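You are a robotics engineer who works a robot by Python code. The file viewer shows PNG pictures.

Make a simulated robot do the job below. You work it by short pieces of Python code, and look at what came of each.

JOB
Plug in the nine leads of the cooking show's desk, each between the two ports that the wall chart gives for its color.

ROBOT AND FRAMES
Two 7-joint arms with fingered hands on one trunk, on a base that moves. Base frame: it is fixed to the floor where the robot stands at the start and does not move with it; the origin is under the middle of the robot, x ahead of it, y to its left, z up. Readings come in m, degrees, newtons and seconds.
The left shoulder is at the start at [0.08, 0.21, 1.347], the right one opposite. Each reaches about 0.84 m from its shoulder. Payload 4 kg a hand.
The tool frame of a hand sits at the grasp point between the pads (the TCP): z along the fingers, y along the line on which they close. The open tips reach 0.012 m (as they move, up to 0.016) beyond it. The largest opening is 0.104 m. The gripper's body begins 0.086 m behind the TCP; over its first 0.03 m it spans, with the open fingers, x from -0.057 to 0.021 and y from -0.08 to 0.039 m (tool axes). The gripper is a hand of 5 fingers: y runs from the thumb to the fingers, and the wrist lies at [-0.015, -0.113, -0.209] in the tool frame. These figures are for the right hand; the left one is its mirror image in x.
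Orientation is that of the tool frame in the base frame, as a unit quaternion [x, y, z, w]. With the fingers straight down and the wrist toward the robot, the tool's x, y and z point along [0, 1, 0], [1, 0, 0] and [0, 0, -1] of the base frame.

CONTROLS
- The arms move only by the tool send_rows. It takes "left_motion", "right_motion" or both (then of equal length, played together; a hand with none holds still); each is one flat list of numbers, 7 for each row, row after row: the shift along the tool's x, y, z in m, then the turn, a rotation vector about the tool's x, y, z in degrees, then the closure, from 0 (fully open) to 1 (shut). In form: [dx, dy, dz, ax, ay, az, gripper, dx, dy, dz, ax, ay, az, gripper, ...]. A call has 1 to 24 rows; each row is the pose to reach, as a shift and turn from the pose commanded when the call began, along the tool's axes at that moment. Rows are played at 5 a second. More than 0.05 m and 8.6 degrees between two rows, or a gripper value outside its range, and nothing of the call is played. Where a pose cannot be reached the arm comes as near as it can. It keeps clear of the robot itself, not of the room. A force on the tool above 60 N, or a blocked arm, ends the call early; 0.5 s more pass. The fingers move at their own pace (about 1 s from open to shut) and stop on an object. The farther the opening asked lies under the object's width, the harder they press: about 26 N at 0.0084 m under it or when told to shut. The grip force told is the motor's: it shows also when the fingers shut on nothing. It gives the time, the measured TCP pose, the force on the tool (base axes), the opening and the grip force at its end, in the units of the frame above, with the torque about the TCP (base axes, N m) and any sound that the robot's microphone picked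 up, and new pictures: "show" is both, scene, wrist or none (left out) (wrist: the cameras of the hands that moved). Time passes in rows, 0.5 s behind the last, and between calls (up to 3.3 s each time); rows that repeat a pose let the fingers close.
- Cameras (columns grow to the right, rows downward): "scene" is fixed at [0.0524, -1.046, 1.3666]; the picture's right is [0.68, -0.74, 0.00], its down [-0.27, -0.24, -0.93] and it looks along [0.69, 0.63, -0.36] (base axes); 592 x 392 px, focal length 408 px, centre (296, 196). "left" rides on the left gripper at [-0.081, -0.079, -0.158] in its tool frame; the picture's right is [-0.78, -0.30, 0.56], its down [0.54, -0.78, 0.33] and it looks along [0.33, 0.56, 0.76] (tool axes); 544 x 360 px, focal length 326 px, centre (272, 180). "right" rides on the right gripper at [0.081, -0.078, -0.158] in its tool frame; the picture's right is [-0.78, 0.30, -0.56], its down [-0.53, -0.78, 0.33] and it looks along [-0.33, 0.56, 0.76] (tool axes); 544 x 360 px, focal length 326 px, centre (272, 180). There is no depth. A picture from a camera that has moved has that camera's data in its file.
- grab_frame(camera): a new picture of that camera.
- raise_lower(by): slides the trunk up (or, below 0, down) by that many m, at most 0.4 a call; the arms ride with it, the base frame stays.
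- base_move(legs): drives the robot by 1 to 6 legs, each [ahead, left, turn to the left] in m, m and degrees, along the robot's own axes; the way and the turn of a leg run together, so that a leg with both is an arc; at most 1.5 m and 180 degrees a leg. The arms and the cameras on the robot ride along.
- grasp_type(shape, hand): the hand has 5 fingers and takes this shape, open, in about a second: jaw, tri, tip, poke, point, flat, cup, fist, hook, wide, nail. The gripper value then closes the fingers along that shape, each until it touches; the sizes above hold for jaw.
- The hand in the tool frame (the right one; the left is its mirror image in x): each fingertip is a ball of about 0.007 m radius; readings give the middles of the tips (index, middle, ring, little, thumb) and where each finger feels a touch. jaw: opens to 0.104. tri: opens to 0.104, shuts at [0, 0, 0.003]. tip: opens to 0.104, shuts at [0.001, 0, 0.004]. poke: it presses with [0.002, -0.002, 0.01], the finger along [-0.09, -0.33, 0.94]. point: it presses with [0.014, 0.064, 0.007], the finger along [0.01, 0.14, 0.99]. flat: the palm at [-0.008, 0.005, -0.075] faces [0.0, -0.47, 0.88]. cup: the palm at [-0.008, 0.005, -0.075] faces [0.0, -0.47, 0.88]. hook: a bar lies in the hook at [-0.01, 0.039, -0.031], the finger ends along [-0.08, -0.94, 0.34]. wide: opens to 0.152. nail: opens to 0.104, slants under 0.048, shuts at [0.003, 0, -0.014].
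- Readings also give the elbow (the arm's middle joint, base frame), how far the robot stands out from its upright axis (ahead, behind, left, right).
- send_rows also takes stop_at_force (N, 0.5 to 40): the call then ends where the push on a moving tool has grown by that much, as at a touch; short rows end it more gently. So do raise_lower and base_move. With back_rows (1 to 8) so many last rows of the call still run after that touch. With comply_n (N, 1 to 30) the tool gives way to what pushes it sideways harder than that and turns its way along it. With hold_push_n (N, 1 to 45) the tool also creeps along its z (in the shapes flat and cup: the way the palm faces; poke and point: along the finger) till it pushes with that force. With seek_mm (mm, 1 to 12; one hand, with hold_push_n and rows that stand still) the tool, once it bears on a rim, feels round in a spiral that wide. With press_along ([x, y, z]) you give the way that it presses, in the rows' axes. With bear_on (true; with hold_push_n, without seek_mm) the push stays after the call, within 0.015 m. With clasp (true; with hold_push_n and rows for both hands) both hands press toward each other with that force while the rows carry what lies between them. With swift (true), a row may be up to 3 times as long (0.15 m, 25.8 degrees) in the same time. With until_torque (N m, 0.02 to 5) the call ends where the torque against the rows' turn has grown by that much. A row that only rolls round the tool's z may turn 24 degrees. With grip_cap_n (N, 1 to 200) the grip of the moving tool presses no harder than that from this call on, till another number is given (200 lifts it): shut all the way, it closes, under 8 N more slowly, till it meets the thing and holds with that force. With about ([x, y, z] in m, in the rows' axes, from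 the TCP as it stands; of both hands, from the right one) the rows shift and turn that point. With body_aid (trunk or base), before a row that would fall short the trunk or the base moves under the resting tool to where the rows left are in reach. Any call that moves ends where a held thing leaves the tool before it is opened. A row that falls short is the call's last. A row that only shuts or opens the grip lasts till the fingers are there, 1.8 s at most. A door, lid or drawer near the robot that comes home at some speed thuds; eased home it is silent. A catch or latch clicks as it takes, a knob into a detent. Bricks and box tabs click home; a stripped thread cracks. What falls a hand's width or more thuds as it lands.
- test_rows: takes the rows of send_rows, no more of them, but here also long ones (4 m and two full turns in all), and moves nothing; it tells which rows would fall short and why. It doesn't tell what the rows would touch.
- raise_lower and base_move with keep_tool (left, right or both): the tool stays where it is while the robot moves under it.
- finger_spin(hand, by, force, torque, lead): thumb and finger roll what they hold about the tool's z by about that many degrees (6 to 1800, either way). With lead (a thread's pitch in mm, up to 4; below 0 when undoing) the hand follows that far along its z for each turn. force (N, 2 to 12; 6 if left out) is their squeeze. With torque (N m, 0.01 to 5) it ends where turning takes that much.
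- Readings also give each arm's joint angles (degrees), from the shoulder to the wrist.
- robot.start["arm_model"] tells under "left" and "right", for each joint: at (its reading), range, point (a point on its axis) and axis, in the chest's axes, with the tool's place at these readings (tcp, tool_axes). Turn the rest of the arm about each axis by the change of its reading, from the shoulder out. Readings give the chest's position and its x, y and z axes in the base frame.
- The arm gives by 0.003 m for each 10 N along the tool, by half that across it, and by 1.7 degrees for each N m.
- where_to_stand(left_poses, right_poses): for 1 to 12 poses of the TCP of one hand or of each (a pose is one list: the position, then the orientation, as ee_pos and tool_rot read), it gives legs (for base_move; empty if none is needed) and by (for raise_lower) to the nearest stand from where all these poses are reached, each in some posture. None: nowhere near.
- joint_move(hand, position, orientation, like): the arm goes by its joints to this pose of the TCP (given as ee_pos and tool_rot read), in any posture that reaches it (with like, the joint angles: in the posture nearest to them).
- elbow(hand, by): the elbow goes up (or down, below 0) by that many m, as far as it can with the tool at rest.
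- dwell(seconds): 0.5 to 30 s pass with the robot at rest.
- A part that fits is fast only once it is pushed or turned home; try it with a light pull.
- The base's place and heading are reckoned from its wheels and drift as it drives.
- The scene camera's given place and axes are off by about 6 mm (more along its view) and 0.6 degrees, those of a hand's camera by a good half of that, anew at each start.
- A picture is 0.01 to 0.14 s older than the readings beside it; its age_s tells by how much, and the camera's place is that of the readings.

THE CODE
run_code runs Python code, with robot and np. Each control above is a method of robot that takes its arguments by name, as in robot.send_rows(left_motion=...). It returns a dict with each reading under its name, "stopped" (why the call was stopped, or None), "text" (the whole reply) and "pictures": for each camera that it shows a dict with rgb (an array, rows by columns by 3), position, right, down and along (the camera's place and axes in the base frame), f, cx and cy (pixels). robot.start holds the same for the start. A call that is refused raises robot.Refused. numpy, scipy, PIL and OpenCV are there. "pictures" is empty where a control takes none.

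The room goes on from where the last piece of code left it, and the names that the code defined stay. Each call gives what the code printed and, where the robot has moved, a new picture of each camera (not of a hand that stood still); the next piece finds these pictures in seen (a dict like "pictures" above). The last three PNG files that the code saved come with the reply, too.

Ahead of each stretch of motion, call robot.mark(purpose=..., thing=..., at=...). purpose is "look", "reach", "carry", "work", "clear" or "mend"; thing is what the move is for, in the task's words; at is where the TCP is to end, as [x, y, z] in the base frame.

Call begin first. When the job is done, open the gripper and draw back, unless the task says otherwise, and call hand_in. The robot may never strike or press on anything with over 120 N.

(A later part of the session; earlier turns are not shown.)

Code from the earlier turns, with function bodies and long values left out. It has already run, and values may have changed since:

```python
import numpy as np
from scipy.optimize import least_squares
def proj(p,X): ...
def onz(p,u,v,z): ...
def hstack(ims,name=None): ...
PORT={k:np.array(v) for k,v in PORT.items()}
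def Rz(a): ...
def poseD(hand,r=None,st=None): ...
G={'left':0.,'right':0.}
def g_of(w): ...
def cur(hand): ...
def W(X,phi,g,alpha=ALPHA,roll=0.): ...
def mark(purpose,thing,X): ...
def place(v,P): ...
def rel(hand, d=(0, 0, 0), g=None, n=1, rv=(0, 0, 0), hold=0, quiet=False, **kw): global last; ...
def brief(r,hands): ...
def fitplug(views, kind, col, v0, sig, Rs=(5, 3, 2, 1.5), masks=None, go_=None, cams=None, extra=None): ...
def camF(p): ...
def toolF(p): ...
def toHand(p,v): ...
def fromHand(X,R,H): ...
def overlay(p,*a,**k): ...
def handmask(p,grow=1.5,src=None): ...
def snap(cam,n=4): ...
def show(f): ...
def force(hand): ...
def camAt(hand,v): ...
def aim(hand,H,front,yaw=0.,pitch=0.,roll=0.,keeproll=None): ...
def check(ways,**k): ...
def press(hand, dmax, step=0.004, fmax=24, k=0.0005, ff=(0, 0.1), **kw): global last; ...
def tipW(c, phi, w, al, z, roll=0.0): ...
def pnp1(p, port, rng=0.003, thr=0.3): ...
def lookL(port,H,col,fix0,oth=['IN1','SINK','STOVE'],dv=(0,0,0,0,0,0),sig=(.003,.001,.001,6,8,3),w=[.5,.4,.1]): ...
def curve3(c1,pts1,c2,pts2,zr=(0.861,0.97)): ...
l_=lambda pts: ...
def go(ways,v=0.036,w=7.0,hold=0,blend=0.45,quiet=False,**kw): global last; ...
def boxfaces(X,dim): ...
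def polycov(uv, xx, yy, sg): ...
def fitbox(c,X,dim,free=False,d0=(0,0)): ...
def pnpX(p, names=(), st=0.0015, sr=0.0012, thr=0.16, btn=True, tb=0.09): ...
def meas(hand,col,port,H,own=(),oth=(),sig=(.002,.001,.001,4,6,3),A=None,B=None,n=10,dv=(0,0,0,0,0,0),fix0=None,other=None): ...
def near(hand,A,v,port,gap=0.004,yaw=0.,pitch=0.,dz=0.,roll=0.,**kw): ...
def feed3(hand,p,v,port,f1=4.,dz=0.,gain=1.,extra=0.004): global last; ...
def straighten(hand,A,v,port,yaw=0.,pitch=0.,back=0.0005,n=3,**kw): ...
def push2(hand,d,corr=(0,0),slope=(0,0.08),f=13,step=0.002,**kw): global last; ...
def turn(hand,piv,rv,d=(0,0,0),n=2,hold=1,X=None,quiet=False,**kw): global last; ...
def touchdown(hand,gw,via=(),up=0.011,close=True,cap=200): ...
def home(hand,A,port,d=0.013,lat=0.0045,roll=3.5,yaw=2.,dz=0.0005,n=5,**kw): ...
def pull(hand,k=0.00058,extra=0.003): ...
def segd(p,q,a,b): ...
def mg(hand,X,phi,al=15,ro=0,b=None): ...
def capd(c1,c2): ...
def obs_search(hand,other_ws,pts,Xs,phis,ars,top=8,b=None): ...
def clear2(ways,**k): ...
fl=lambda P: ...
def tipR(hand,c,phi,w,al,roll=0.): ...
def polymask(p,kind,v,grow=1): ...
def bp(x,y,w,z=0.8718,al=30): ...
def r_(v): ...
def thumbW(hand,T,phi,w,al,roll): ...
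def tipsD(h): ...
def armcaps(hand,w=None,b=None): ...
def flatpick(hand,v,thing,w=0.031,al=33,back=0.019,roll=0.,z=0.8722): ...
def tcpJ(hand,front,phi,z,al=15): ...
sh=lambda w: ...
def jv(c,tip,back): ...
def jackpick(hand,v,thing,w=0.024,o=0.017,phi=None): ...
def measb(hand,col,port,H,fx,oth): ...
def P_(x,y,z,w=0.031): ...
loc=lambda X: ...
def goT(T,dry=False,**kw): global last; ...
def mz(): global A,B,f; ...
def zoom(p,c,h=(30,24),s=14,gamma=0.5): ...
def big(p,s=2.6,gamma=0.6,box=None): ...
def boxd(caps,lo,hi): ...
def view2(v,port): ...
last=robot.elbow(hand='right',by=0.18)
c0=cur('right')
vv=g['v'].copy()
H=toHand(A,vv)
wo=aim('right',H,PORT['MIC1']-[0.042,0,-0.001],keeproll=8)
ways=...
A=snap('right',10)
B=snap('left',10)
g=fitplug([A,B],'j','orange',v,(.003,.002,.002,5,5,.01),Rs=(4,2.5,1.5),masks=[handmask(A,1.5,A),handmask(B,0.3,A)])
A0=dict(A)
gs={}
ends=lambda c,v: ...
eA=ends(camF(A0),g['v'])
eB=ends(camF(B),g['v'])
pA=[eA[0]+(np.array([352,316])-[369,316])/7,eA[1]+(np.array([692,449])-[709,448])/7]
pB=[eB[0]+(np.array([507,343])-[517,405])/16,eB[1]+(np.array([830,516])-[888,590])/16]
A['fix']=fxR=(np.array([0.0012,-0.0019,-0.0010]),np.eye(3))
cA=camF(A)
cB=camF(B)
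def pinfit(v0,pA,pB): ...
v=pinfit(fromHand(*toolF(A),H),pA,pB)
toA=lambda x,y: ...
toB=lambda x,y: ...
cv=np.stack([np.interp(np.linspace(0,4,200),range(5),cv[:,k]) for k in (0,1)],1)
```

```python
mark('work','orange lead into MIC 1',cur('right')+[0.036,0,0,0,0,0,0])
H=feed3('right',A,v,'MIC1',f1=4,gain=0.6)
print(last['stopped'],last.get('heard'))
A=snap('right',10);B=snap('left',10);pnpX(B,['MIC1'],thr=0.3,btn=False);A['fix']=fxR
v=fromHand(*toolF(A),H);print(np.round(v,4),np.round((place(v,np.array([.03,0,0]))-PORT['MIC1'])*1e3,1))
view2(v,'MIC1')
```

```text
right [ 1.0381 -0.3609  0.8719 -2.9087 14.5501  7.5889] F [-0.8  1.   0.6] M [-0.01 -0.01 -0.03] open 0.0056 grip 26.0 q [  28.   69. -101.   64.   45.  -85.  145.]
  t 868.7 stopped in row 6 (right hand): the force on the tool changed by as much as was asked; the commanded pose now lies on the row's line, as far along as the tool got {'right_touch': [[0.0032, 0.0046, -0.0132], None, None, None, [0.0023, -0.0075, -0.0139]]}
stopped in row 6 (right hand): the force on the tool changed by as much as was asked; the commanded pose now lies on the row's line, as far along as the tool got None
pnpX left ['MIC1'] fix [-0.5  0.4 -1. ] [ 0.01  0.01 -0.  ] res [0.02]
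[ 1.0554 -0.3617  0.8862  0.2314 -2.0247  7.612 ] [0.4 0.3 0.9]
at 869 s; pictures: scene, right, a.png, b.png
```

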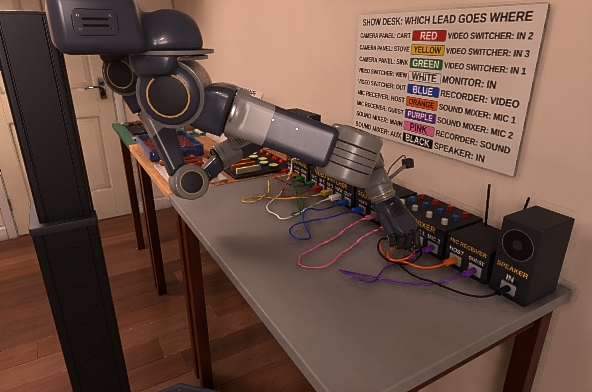

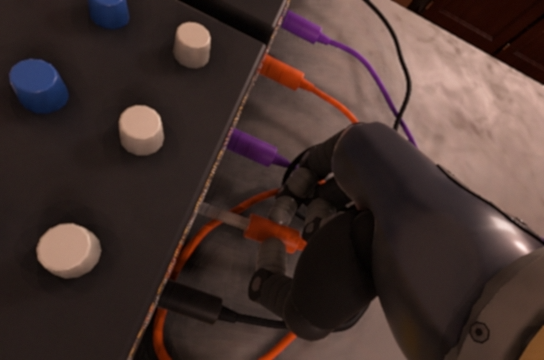

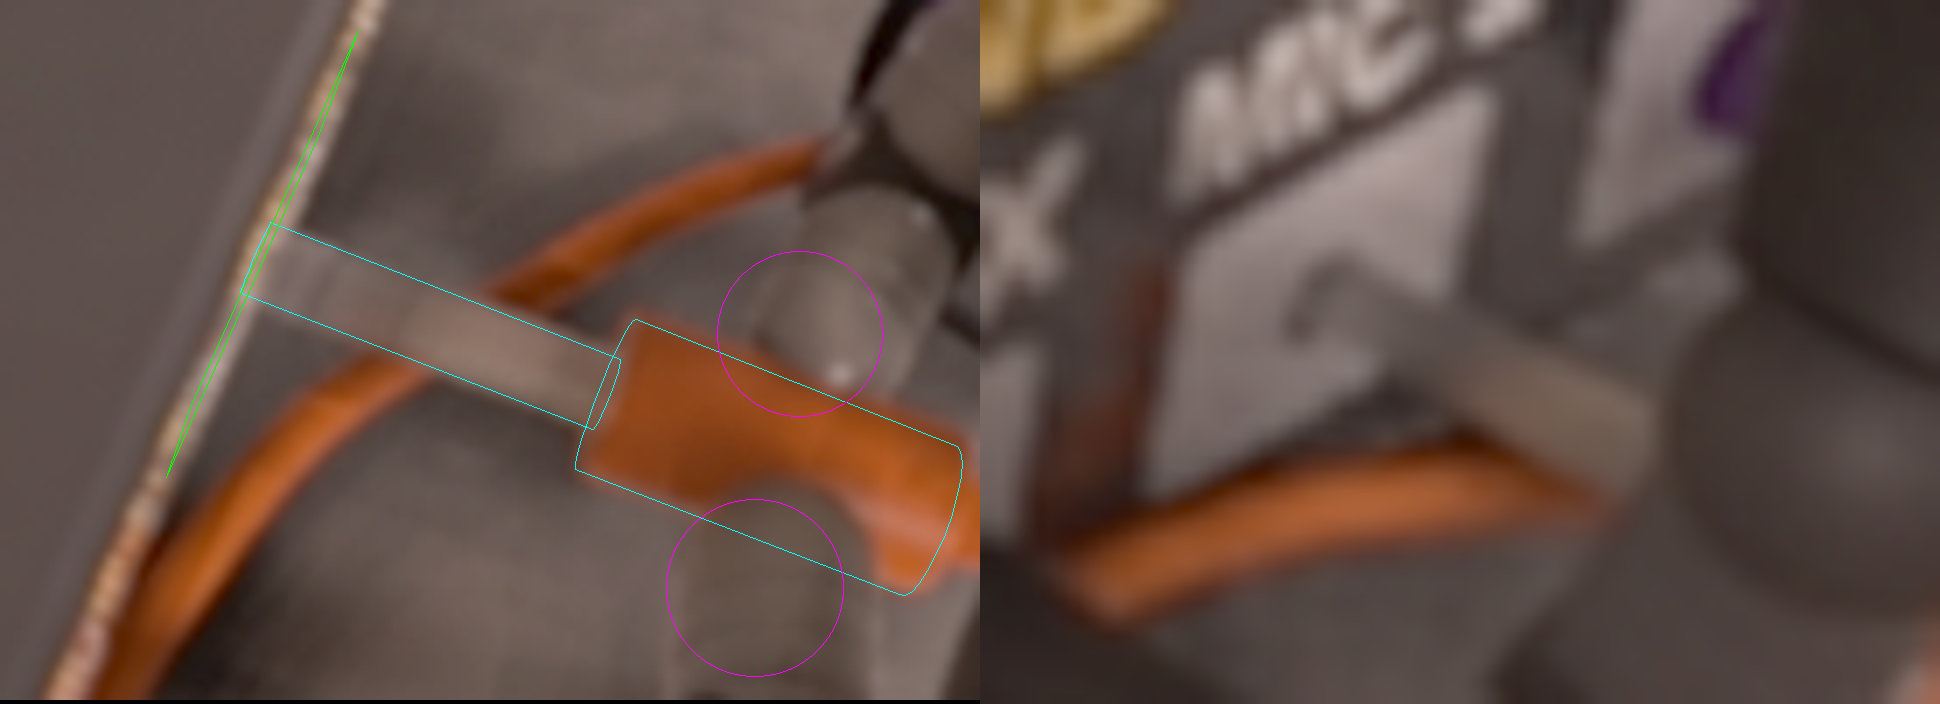

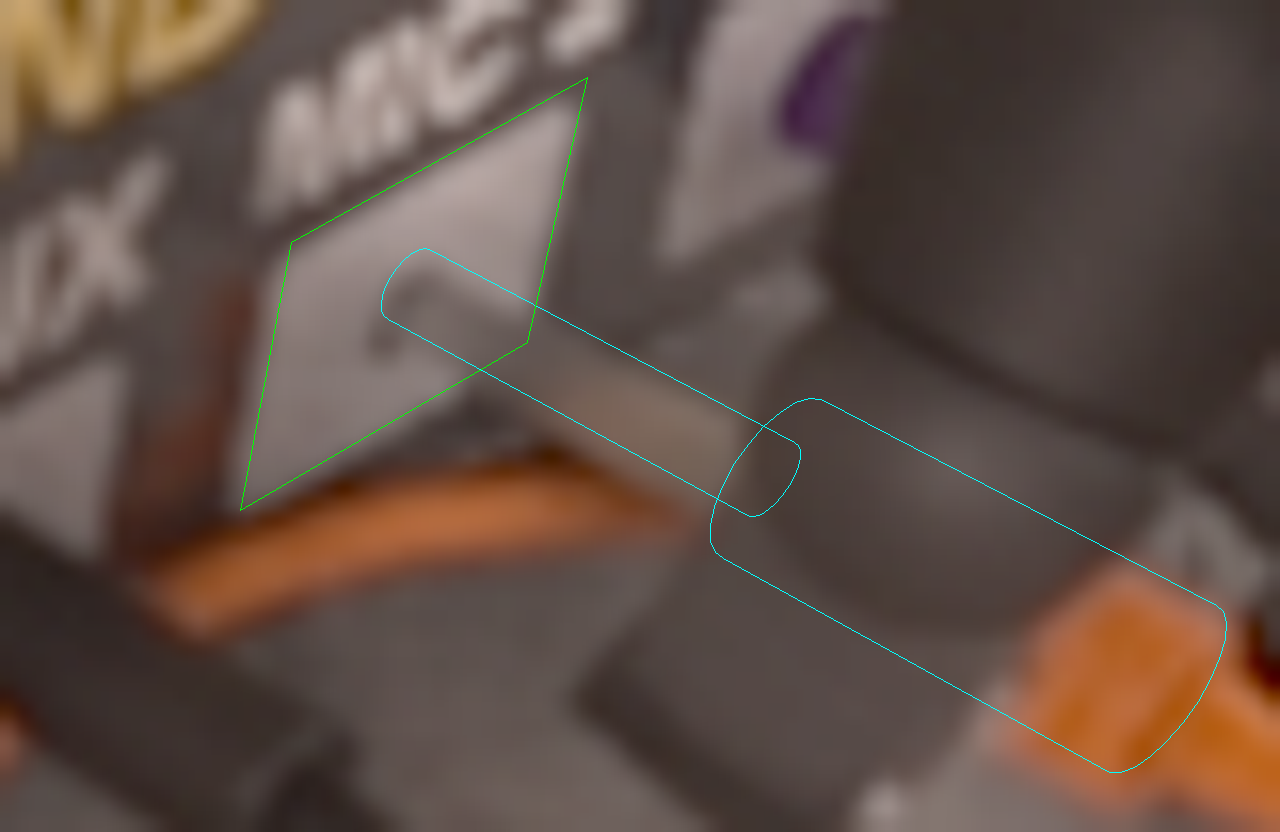

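```python
rel('right',(0.005,0.0002,0.0002),n=2,hold=1)
print(force('right'))
A=snap('right',10);B=snap('left',10);pnpX(B,['MIC1'],thr=0.3,btn=False);A['fix']=fxR
v=fromHand(*toolF(A),H);print(np.round(v,4),np.round((place(v,np.array([.03,0,0]))-PORT['MIC1'])*1e3,1))
view2(v,'MIC1')
```

```text
right [ 1.0434 -0.3624  0.8723 -2.9087 14.5501  7.5889] F [-0.8  1.  -0.5] M [-0.04  0.02 -0.02] open 0.0054 grip 25.6 q [  28.   69. -101.   63.   45.  -84.  144.]
  t 870.0  {'right_touch': [[0.0026, 0.0047, -0.013], None, None, None, [0.0034, -0.0078, -0.0133]]}
[-0.8407  0.9916 -0.5   ]
pnpX left ['MIC1'] fix [-0.6  0.4 -0.9] [ 0.01  0.01 -0.  ] res [0.02]
[ 1.0589 -0.3633  0.8863  0.1361 -2.0719  7.5107] [ 3.8 -1.3  1. ]
at 870 s; pictures: scene, right, a.png, b.png
```

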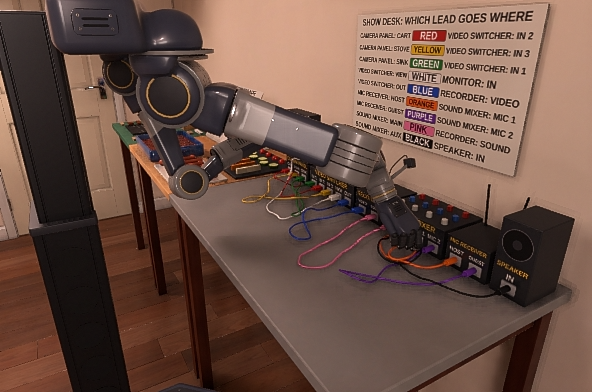

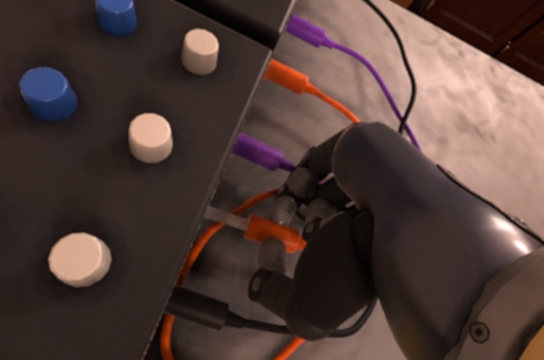

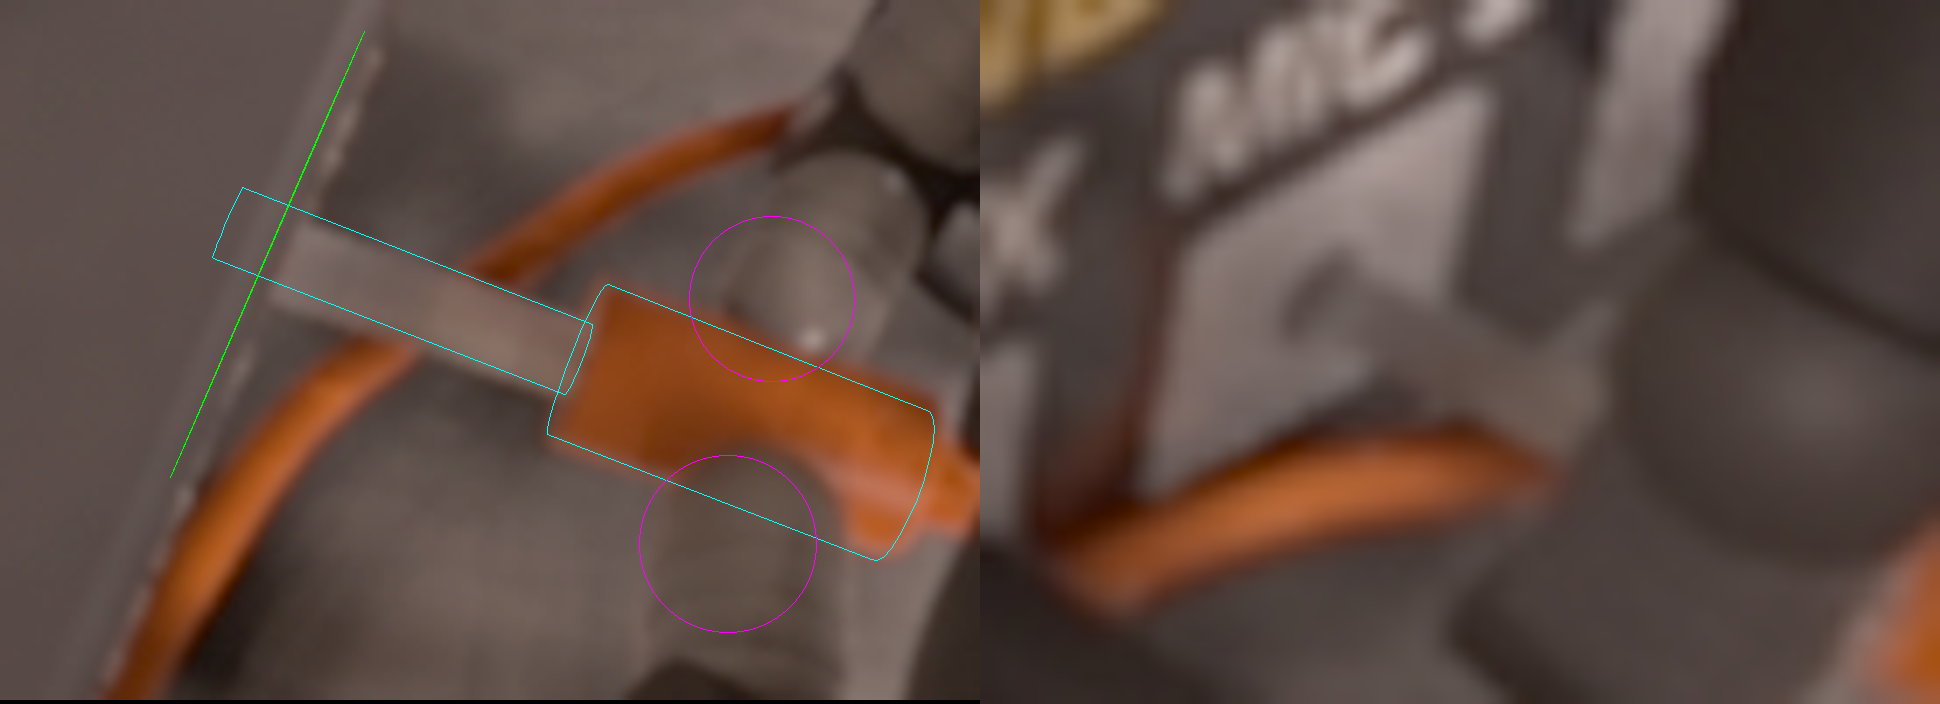

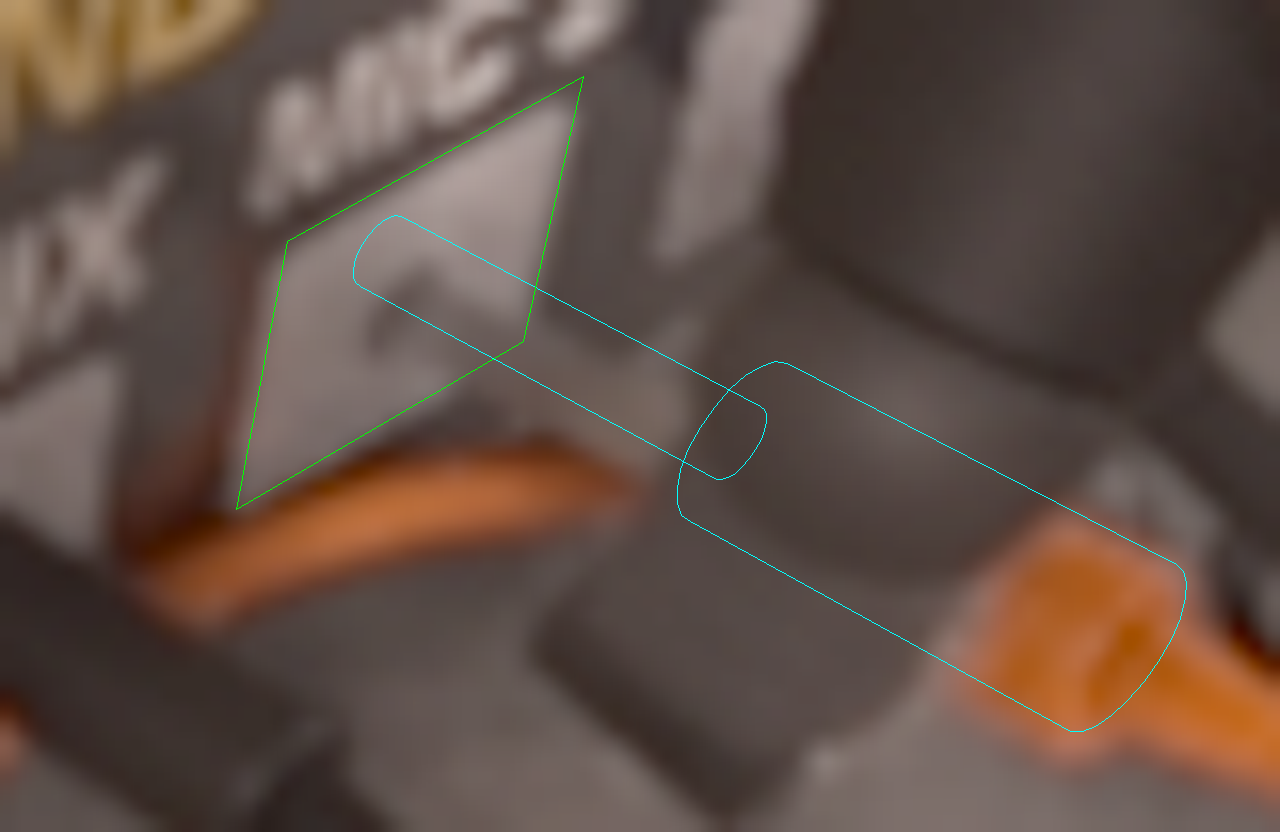

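```python
X,R=poseD('right')
pts=[(0.002,0.0006,-0.0012),(0.0045,0.001,-0.002),(0.007,0.0011,-0.0023),(0.0095,0.0011,-0.0023),(0.012,0.0011,-0.0023)]
last=robot.send_rows(right_motion=[float(a) for q in pts for a in [*(R.T@np.array(q)),0,0,0,G['right']]]);brief(last,['right'])
print(force('right'))
A=snap('right',10);B=snap('left',10);pnpX(B,['MIC1'],thr=0.3,btn=False);A['fix']=fxR
v=fromHand(*toolF(A),H);print(np.round(v,4),np.round((place(v,np.array([.03,0,0]))-PORT['MIC1'])*1e3,1))
view2(v,'MIC1')
```

```text
right [ 1.0537 -0.3609  0.8711 -3.0315 14.4272  7.5824] F [-4.2  0.  -0.1] M [ 0.   -0.04 -0.1 ] open 0.0054 grip 25.8 q [  26.   69. -100.   59.   46.  -84.  142.]
  t 871.4  {'right_touch': [[0.0028, 0.0046, -0.013], None, None, None, [0.0019, -0.008, -0.014]]}
[-4.1755 -0.071  -0.1   ]
pnpX left ['MIC1'] fix [-0.8 -0.  -0.5] [ 0.01  0.01 -0.01] res [0.02]
[ 1.0699 -0.3626  0.8851  0.0078 -2.0673  7.595 ] [14.8 -0.7 -0.2]
at 871 s; pictures: scene, right, a.png, b.png
```

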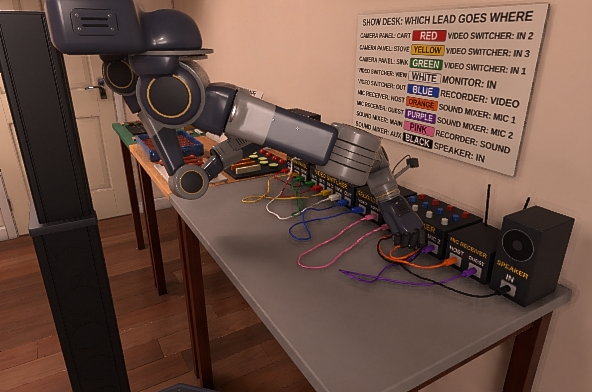

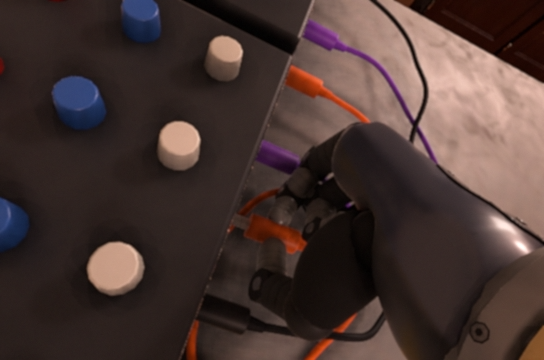

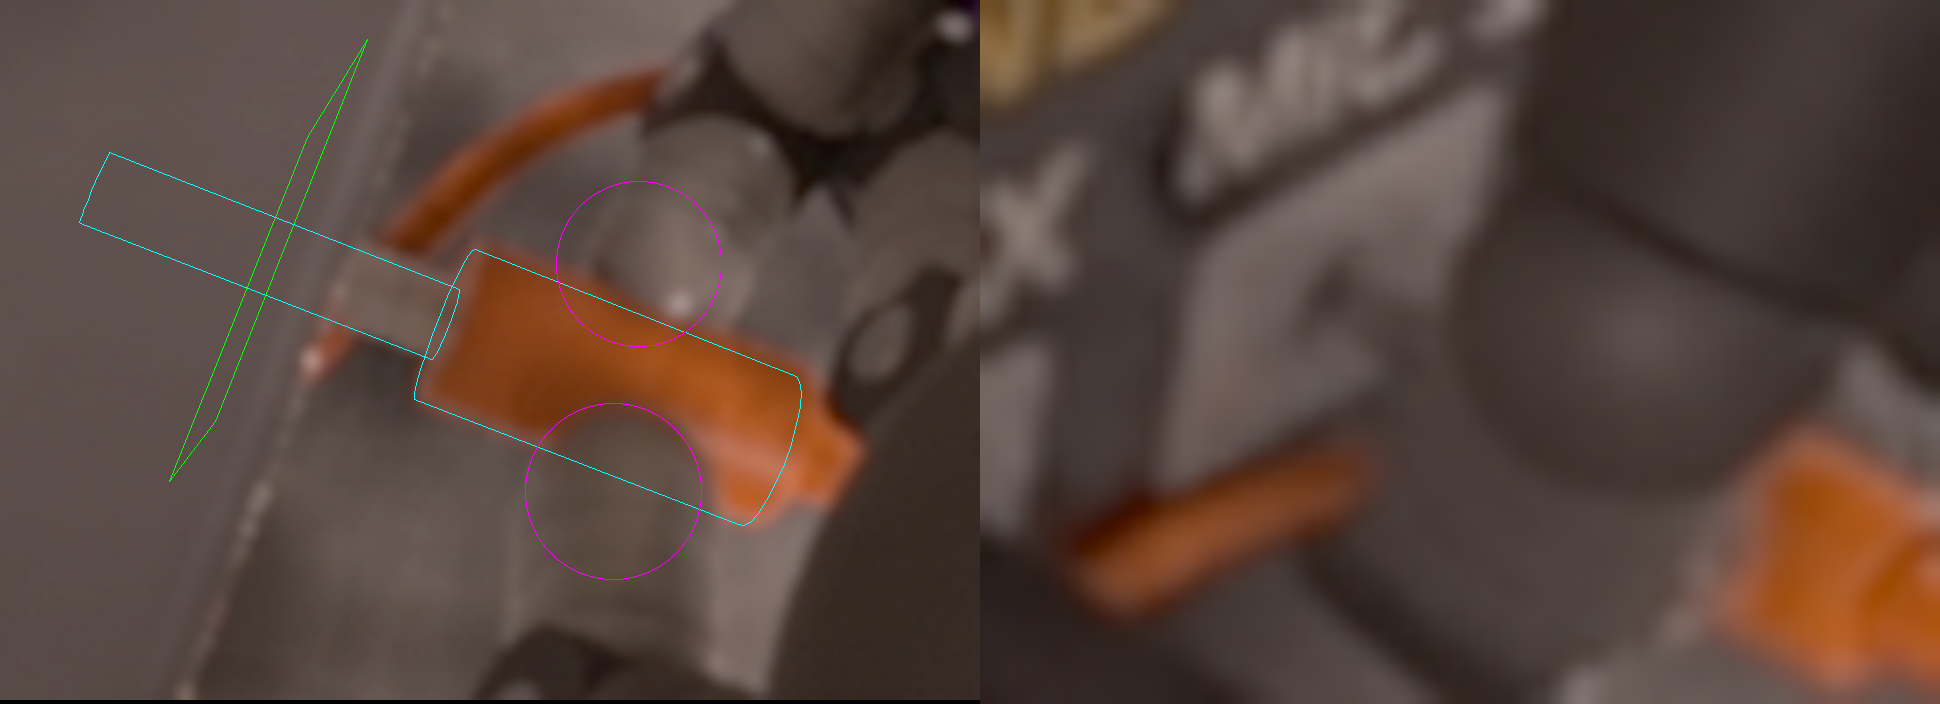

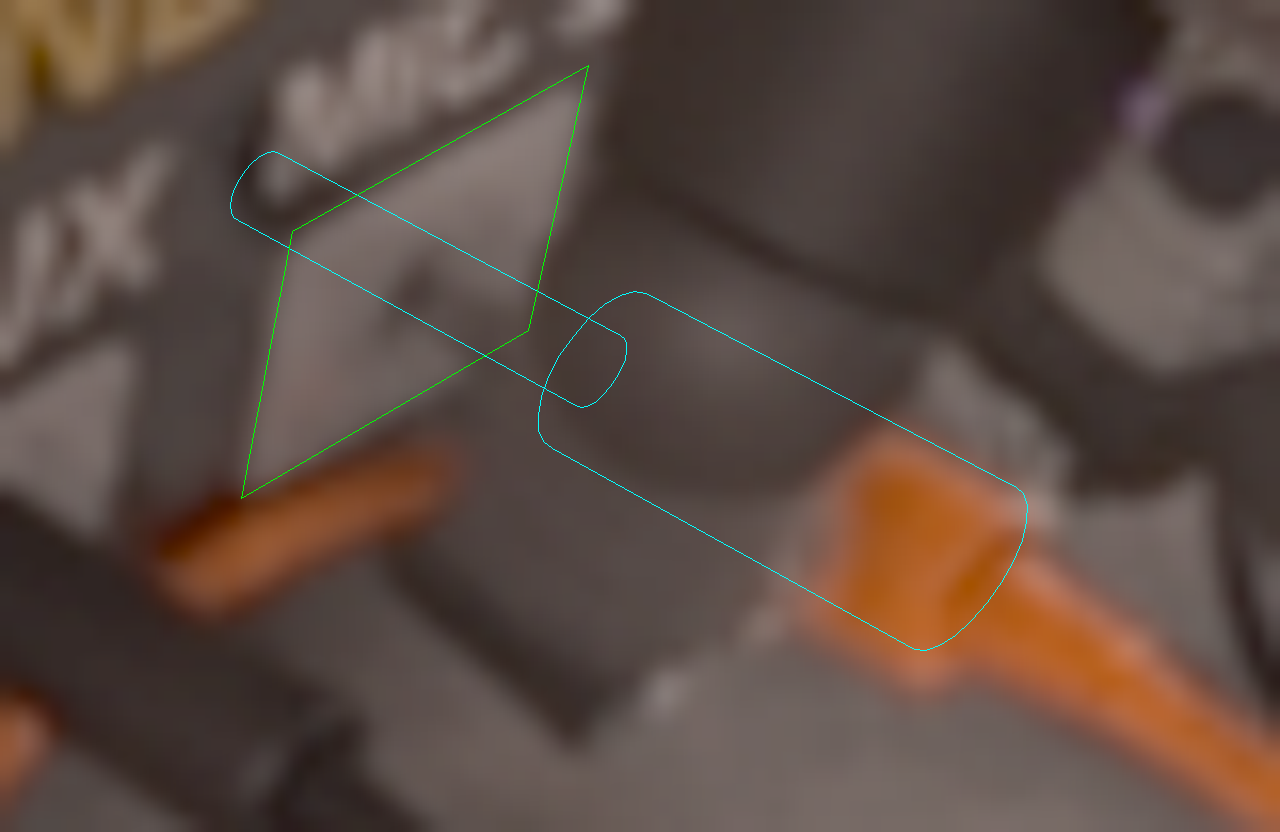

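```python
h=press('right',0.028,step=0.004,fmax=21,ff=(0,0.05))
if h=='snap':
    ok=pull('right');print(ok)
```

```text
s 4 corr [-0.   0.2] went [2.8 0.6 0. ] F [-8.3  0.7  0.6] M [ 0.03 -0.06 -0.07] 0.0054 None None
  s 8 corr [0.4 0.5] went [3.  0.7 0.5] F [-10.5   0.3  -0.6] M [-0.02 -0.14 -0.13] 0.0054 None None
  s 12 corr [ 0.2 -0.1] went [9.1 1.2 1.1] F [-11.3  -0.5   0.2] M [-0.   -0.13 -0.16] 0.0054 None None
  s 16 corr [-0.3  0.3] went [13.8  2.5  1. ] F [-10.6   0.2  -0.4] M [-0.02 -0.13 -0.08] 0.0054 None None
  s 20 corr [0.1 0. ] went [15.5  1.7 -0.4] F [-15.2  -0.4  -2.1] M [-0.02 -0.19 -0.15] 0.0054 snap None
pull from -15.2 to [ 3.8  1.2 -1.3] moved mm -1.2 None
True
at 875 s; pictures: scene, right
```

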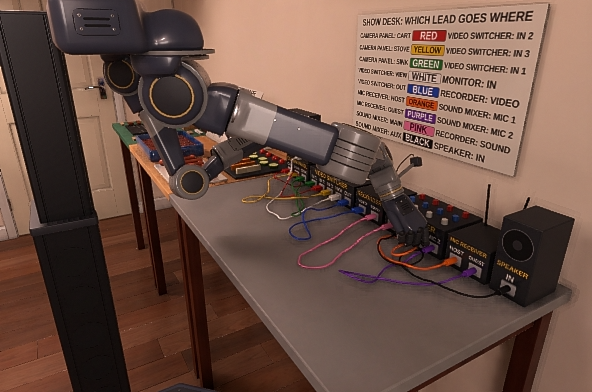

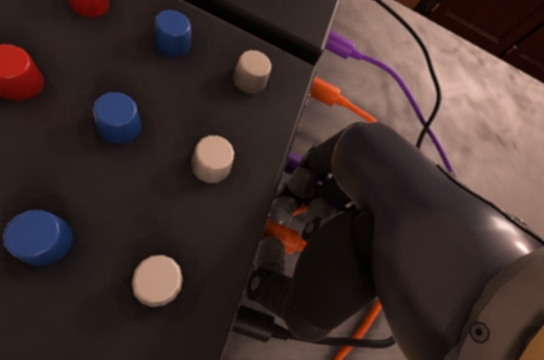

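```python
S=snap('scene',16);B=snap('left',10)
hstack([big(S,s=9,gamma=0.5,box=(365,205,465,290)),big(B,s=4,gamma=0.5,box=(370,120,544,310))],'a.png')
```

```text
at 875 s; pictures: a.png
```

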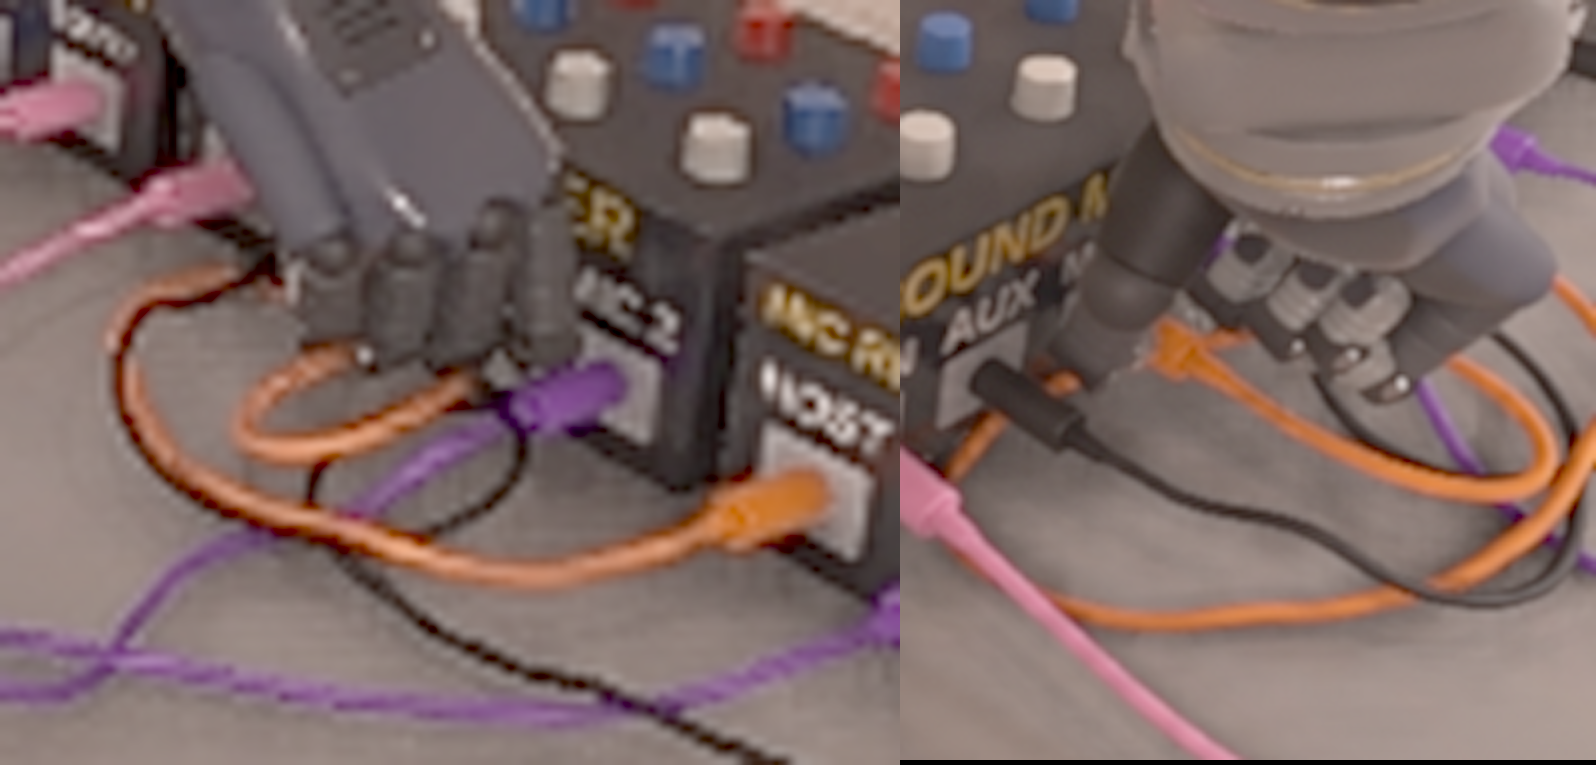

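```python
Ar=snap('right',2);Mr=handmask(Ar);Ml=handmask(B)
def vis(hand,w):
    c=camAt(hand,w);M=Mr if hand=='right' else Ml;o=[]
    for k,P in PORT.items():
        uv=proj(c,P-[0.008,0,0]);d=(P-c['position'])@c['along']
        if d>0 and 10<uv[0]<534 and 10<uv[1]<350 and not M[int(uv[1]),int(uv[0])]: o.append(k)
    return o
for w in [W((0.90,-0.36,1.06),30,0,20,0),W((0.88,-0.38,1.06),45,0,20,0),W((0.86,-0.40,1.06),60,0,20,0),W((0.90,-0.28,1.08),10,0,15,0)]:
    print(np.round(w[:4],2),vis('right',w),np.round(camAt('right',w)['position'],2))
for w in [W((0.88,0.10,1.05),-90,0,30,10),W((0.88,0.16,1.05),-100,0,30,10),W((0.86,0.2,1.05),-105,0,30,10),W((0.88,0.05,1.05),-50,0,20,0),W((0.86,0.1,1.05),-60,0,20,0),W((0.86,0.2,1.04),-110,0,20,10)]:
    print(np.round(w[:4],2),vis('left',w),np.round(camAt('left',w)['position'],2))
```

```text
[ 0.9  -0.36  1.06 30.  ] ['MAIN', 'AUX', 'MIC1', 'MIC2', 'HOST', 'GUEST', 'SPK'] [ 0.88 -0.28  1.25]
[ 0.88 -0.38  1.06 45.  ] ['MAIN', 'AUX', 'MIC1', 'MIC2', 'HOST', 'GUEST', 'SPK'] [ 0.84 -0.31  1.25]
[ 0.86 -0.4   1.06 60.  ] ['SOUND', 'MAIN', 'AUX', 'MIC1', 'MIC2', 'HOST', 'GUEST', 'SPK'] [ 0.8  -0.34  1.25]
[ 0.9  -0.28  1.08 10.  ] ['MAIN', 'AUX', 'MIC1', 'MIC2', 'HOST', 'GUEST', 'SPK'] [ 0.92 -0.19  1.26]
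[  0.88   0.1    1.05 -90.  ] ['CART', 'STOVE', 'SINK', 'MON', 'IN2', 'IN3', 'VIEW', 'OUT', 'VIDEO', 'SOUND', 'MAIN', 'AUX'] [0.78 0.11 1.21]
[   0.88    0.16    1.05 -100.  ] ['STOVE', 'SINK', 'MON', 'IN2', 'IN3', 'VIEW', 'OUT', 'VIDEO', 'SOUND', 'MAIN', 'AUX', 'MIC1', 'MIC2'] [0.78 0.18 1.21]
[   0.86    0.2     1.05 -105.  ] ['CART', 'STOVE', 'SINK', 'MON', 'IN1', 'IN2', 'IN3', 'VIEW', 'OUT', 'VIDEO', 'SOUND', 'MAIN', 'AUX', 'MIC1', 'MIC2', 'HOST'] [0.76 0.23 1.21]
[  0.88   0.05   1.05 -50.  ] ['CART', 'STOVE', 'SINK', 'MON', 'IN1', 'IN2', 'IN3', 'VIEW', 'OUT'] [ 0.84 -0.02  1.23]
[  0.86   0.1    1.05 -60.  ] ['CART', 'STOVE', 'SINK', 'MON', 'IN1', 'IN2', 'IN3', 'VIEW', 'OUT'] [0.81 0.04 1.23]
[   0.86    0.2     1.04 -110.  ] ['STOVE', 'MON', 'IN1', 'IN2', 'IN3', 'VIEW', 'OUT', 'VIDEO', 'SOUND', 'MAIN', 'AUX'] [0.75 0.21 1.2 ]
at 875 s; pictures: none, as the robot has not moved
```

```python
cr=cur('right');g1=g_of(0.021)
wr=[cr+[-0.008,0,0.035,0,0,0,0],W((1.02,-0.36,0.98),2,g_of(0.035),15,5),W((0.95,-0.36,1.04),12,0.3,16,2),W((0.88,-0.36,1.07),25,0,18,0)];wr[0][6]=g1
wl=[W((0.97,-0.06,1.03),-103,0.55,34,17),W((0.90,0.06,1.055),-99,0.25,32,13),W((0.86,0.16,1.06),-96,0,30,10)]
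ways={'right':wr,'left':wl}
print(vis('left',wl[-1]),vis('right',wr[-1]))
ok=check(ways);clear2(ways)
if ok:
    mark('clear','orange lead',wr[-1]);rel('right',g=g1,quiet=True);print(last.get('heard'),force('right'))
    go(ways,hold=1)
    A=snap('right',16);B=snap('left',16);S=snap('scene',16)
    big(A,s=3,gamma=0.7).save('a.png');big(B,s=3,gamma=0.7).save('b.png');big(S,s=5,gamma=0.7,box=(230,100,570,330)).save('c.png')
```

```text
['CART', 'STOVE', 'SINK', 'MON', 'IN2', 'IN3', 'VIEW', 'OUT', 'VIDEO', 'SOUND', 'MAIN', 'AUX', 'MIC1'] ['MAIN', 'AUX', 'MIC1', 'MIC2', 'HOST', 'GUEST', 'SPK']
12 rows: ['every row is in reach']
arm-arm clearance cm [7, 9, 11, 14, 16, 18, 18, 17, 18, 20, 22, 22]
None [-0.34    5.3492  3.4   ]
right [ 0.8788 -0.3628  1.0669 24.5878 18.0061  0.4141] F [0.1 0.  0.6] M [ 0.   -0.01 -0.02] open 0.098 grip 0.0 q [  57.   90.  -94.  127.   49. -102.  138.]
left [  0.8592   0.1568   1.0601 -96.2285  30.1625  10.2967] F [-0.9  0.1 -0.5] M [ 0.01 -0.01 -0.02] open 0.0968 grip 0.1 q [  11.   21.   38.  117.   48. -115.  -17.]
  t 879.4
at 884 s; pictures: scene, right, left, a.png, b.png, c.png
```

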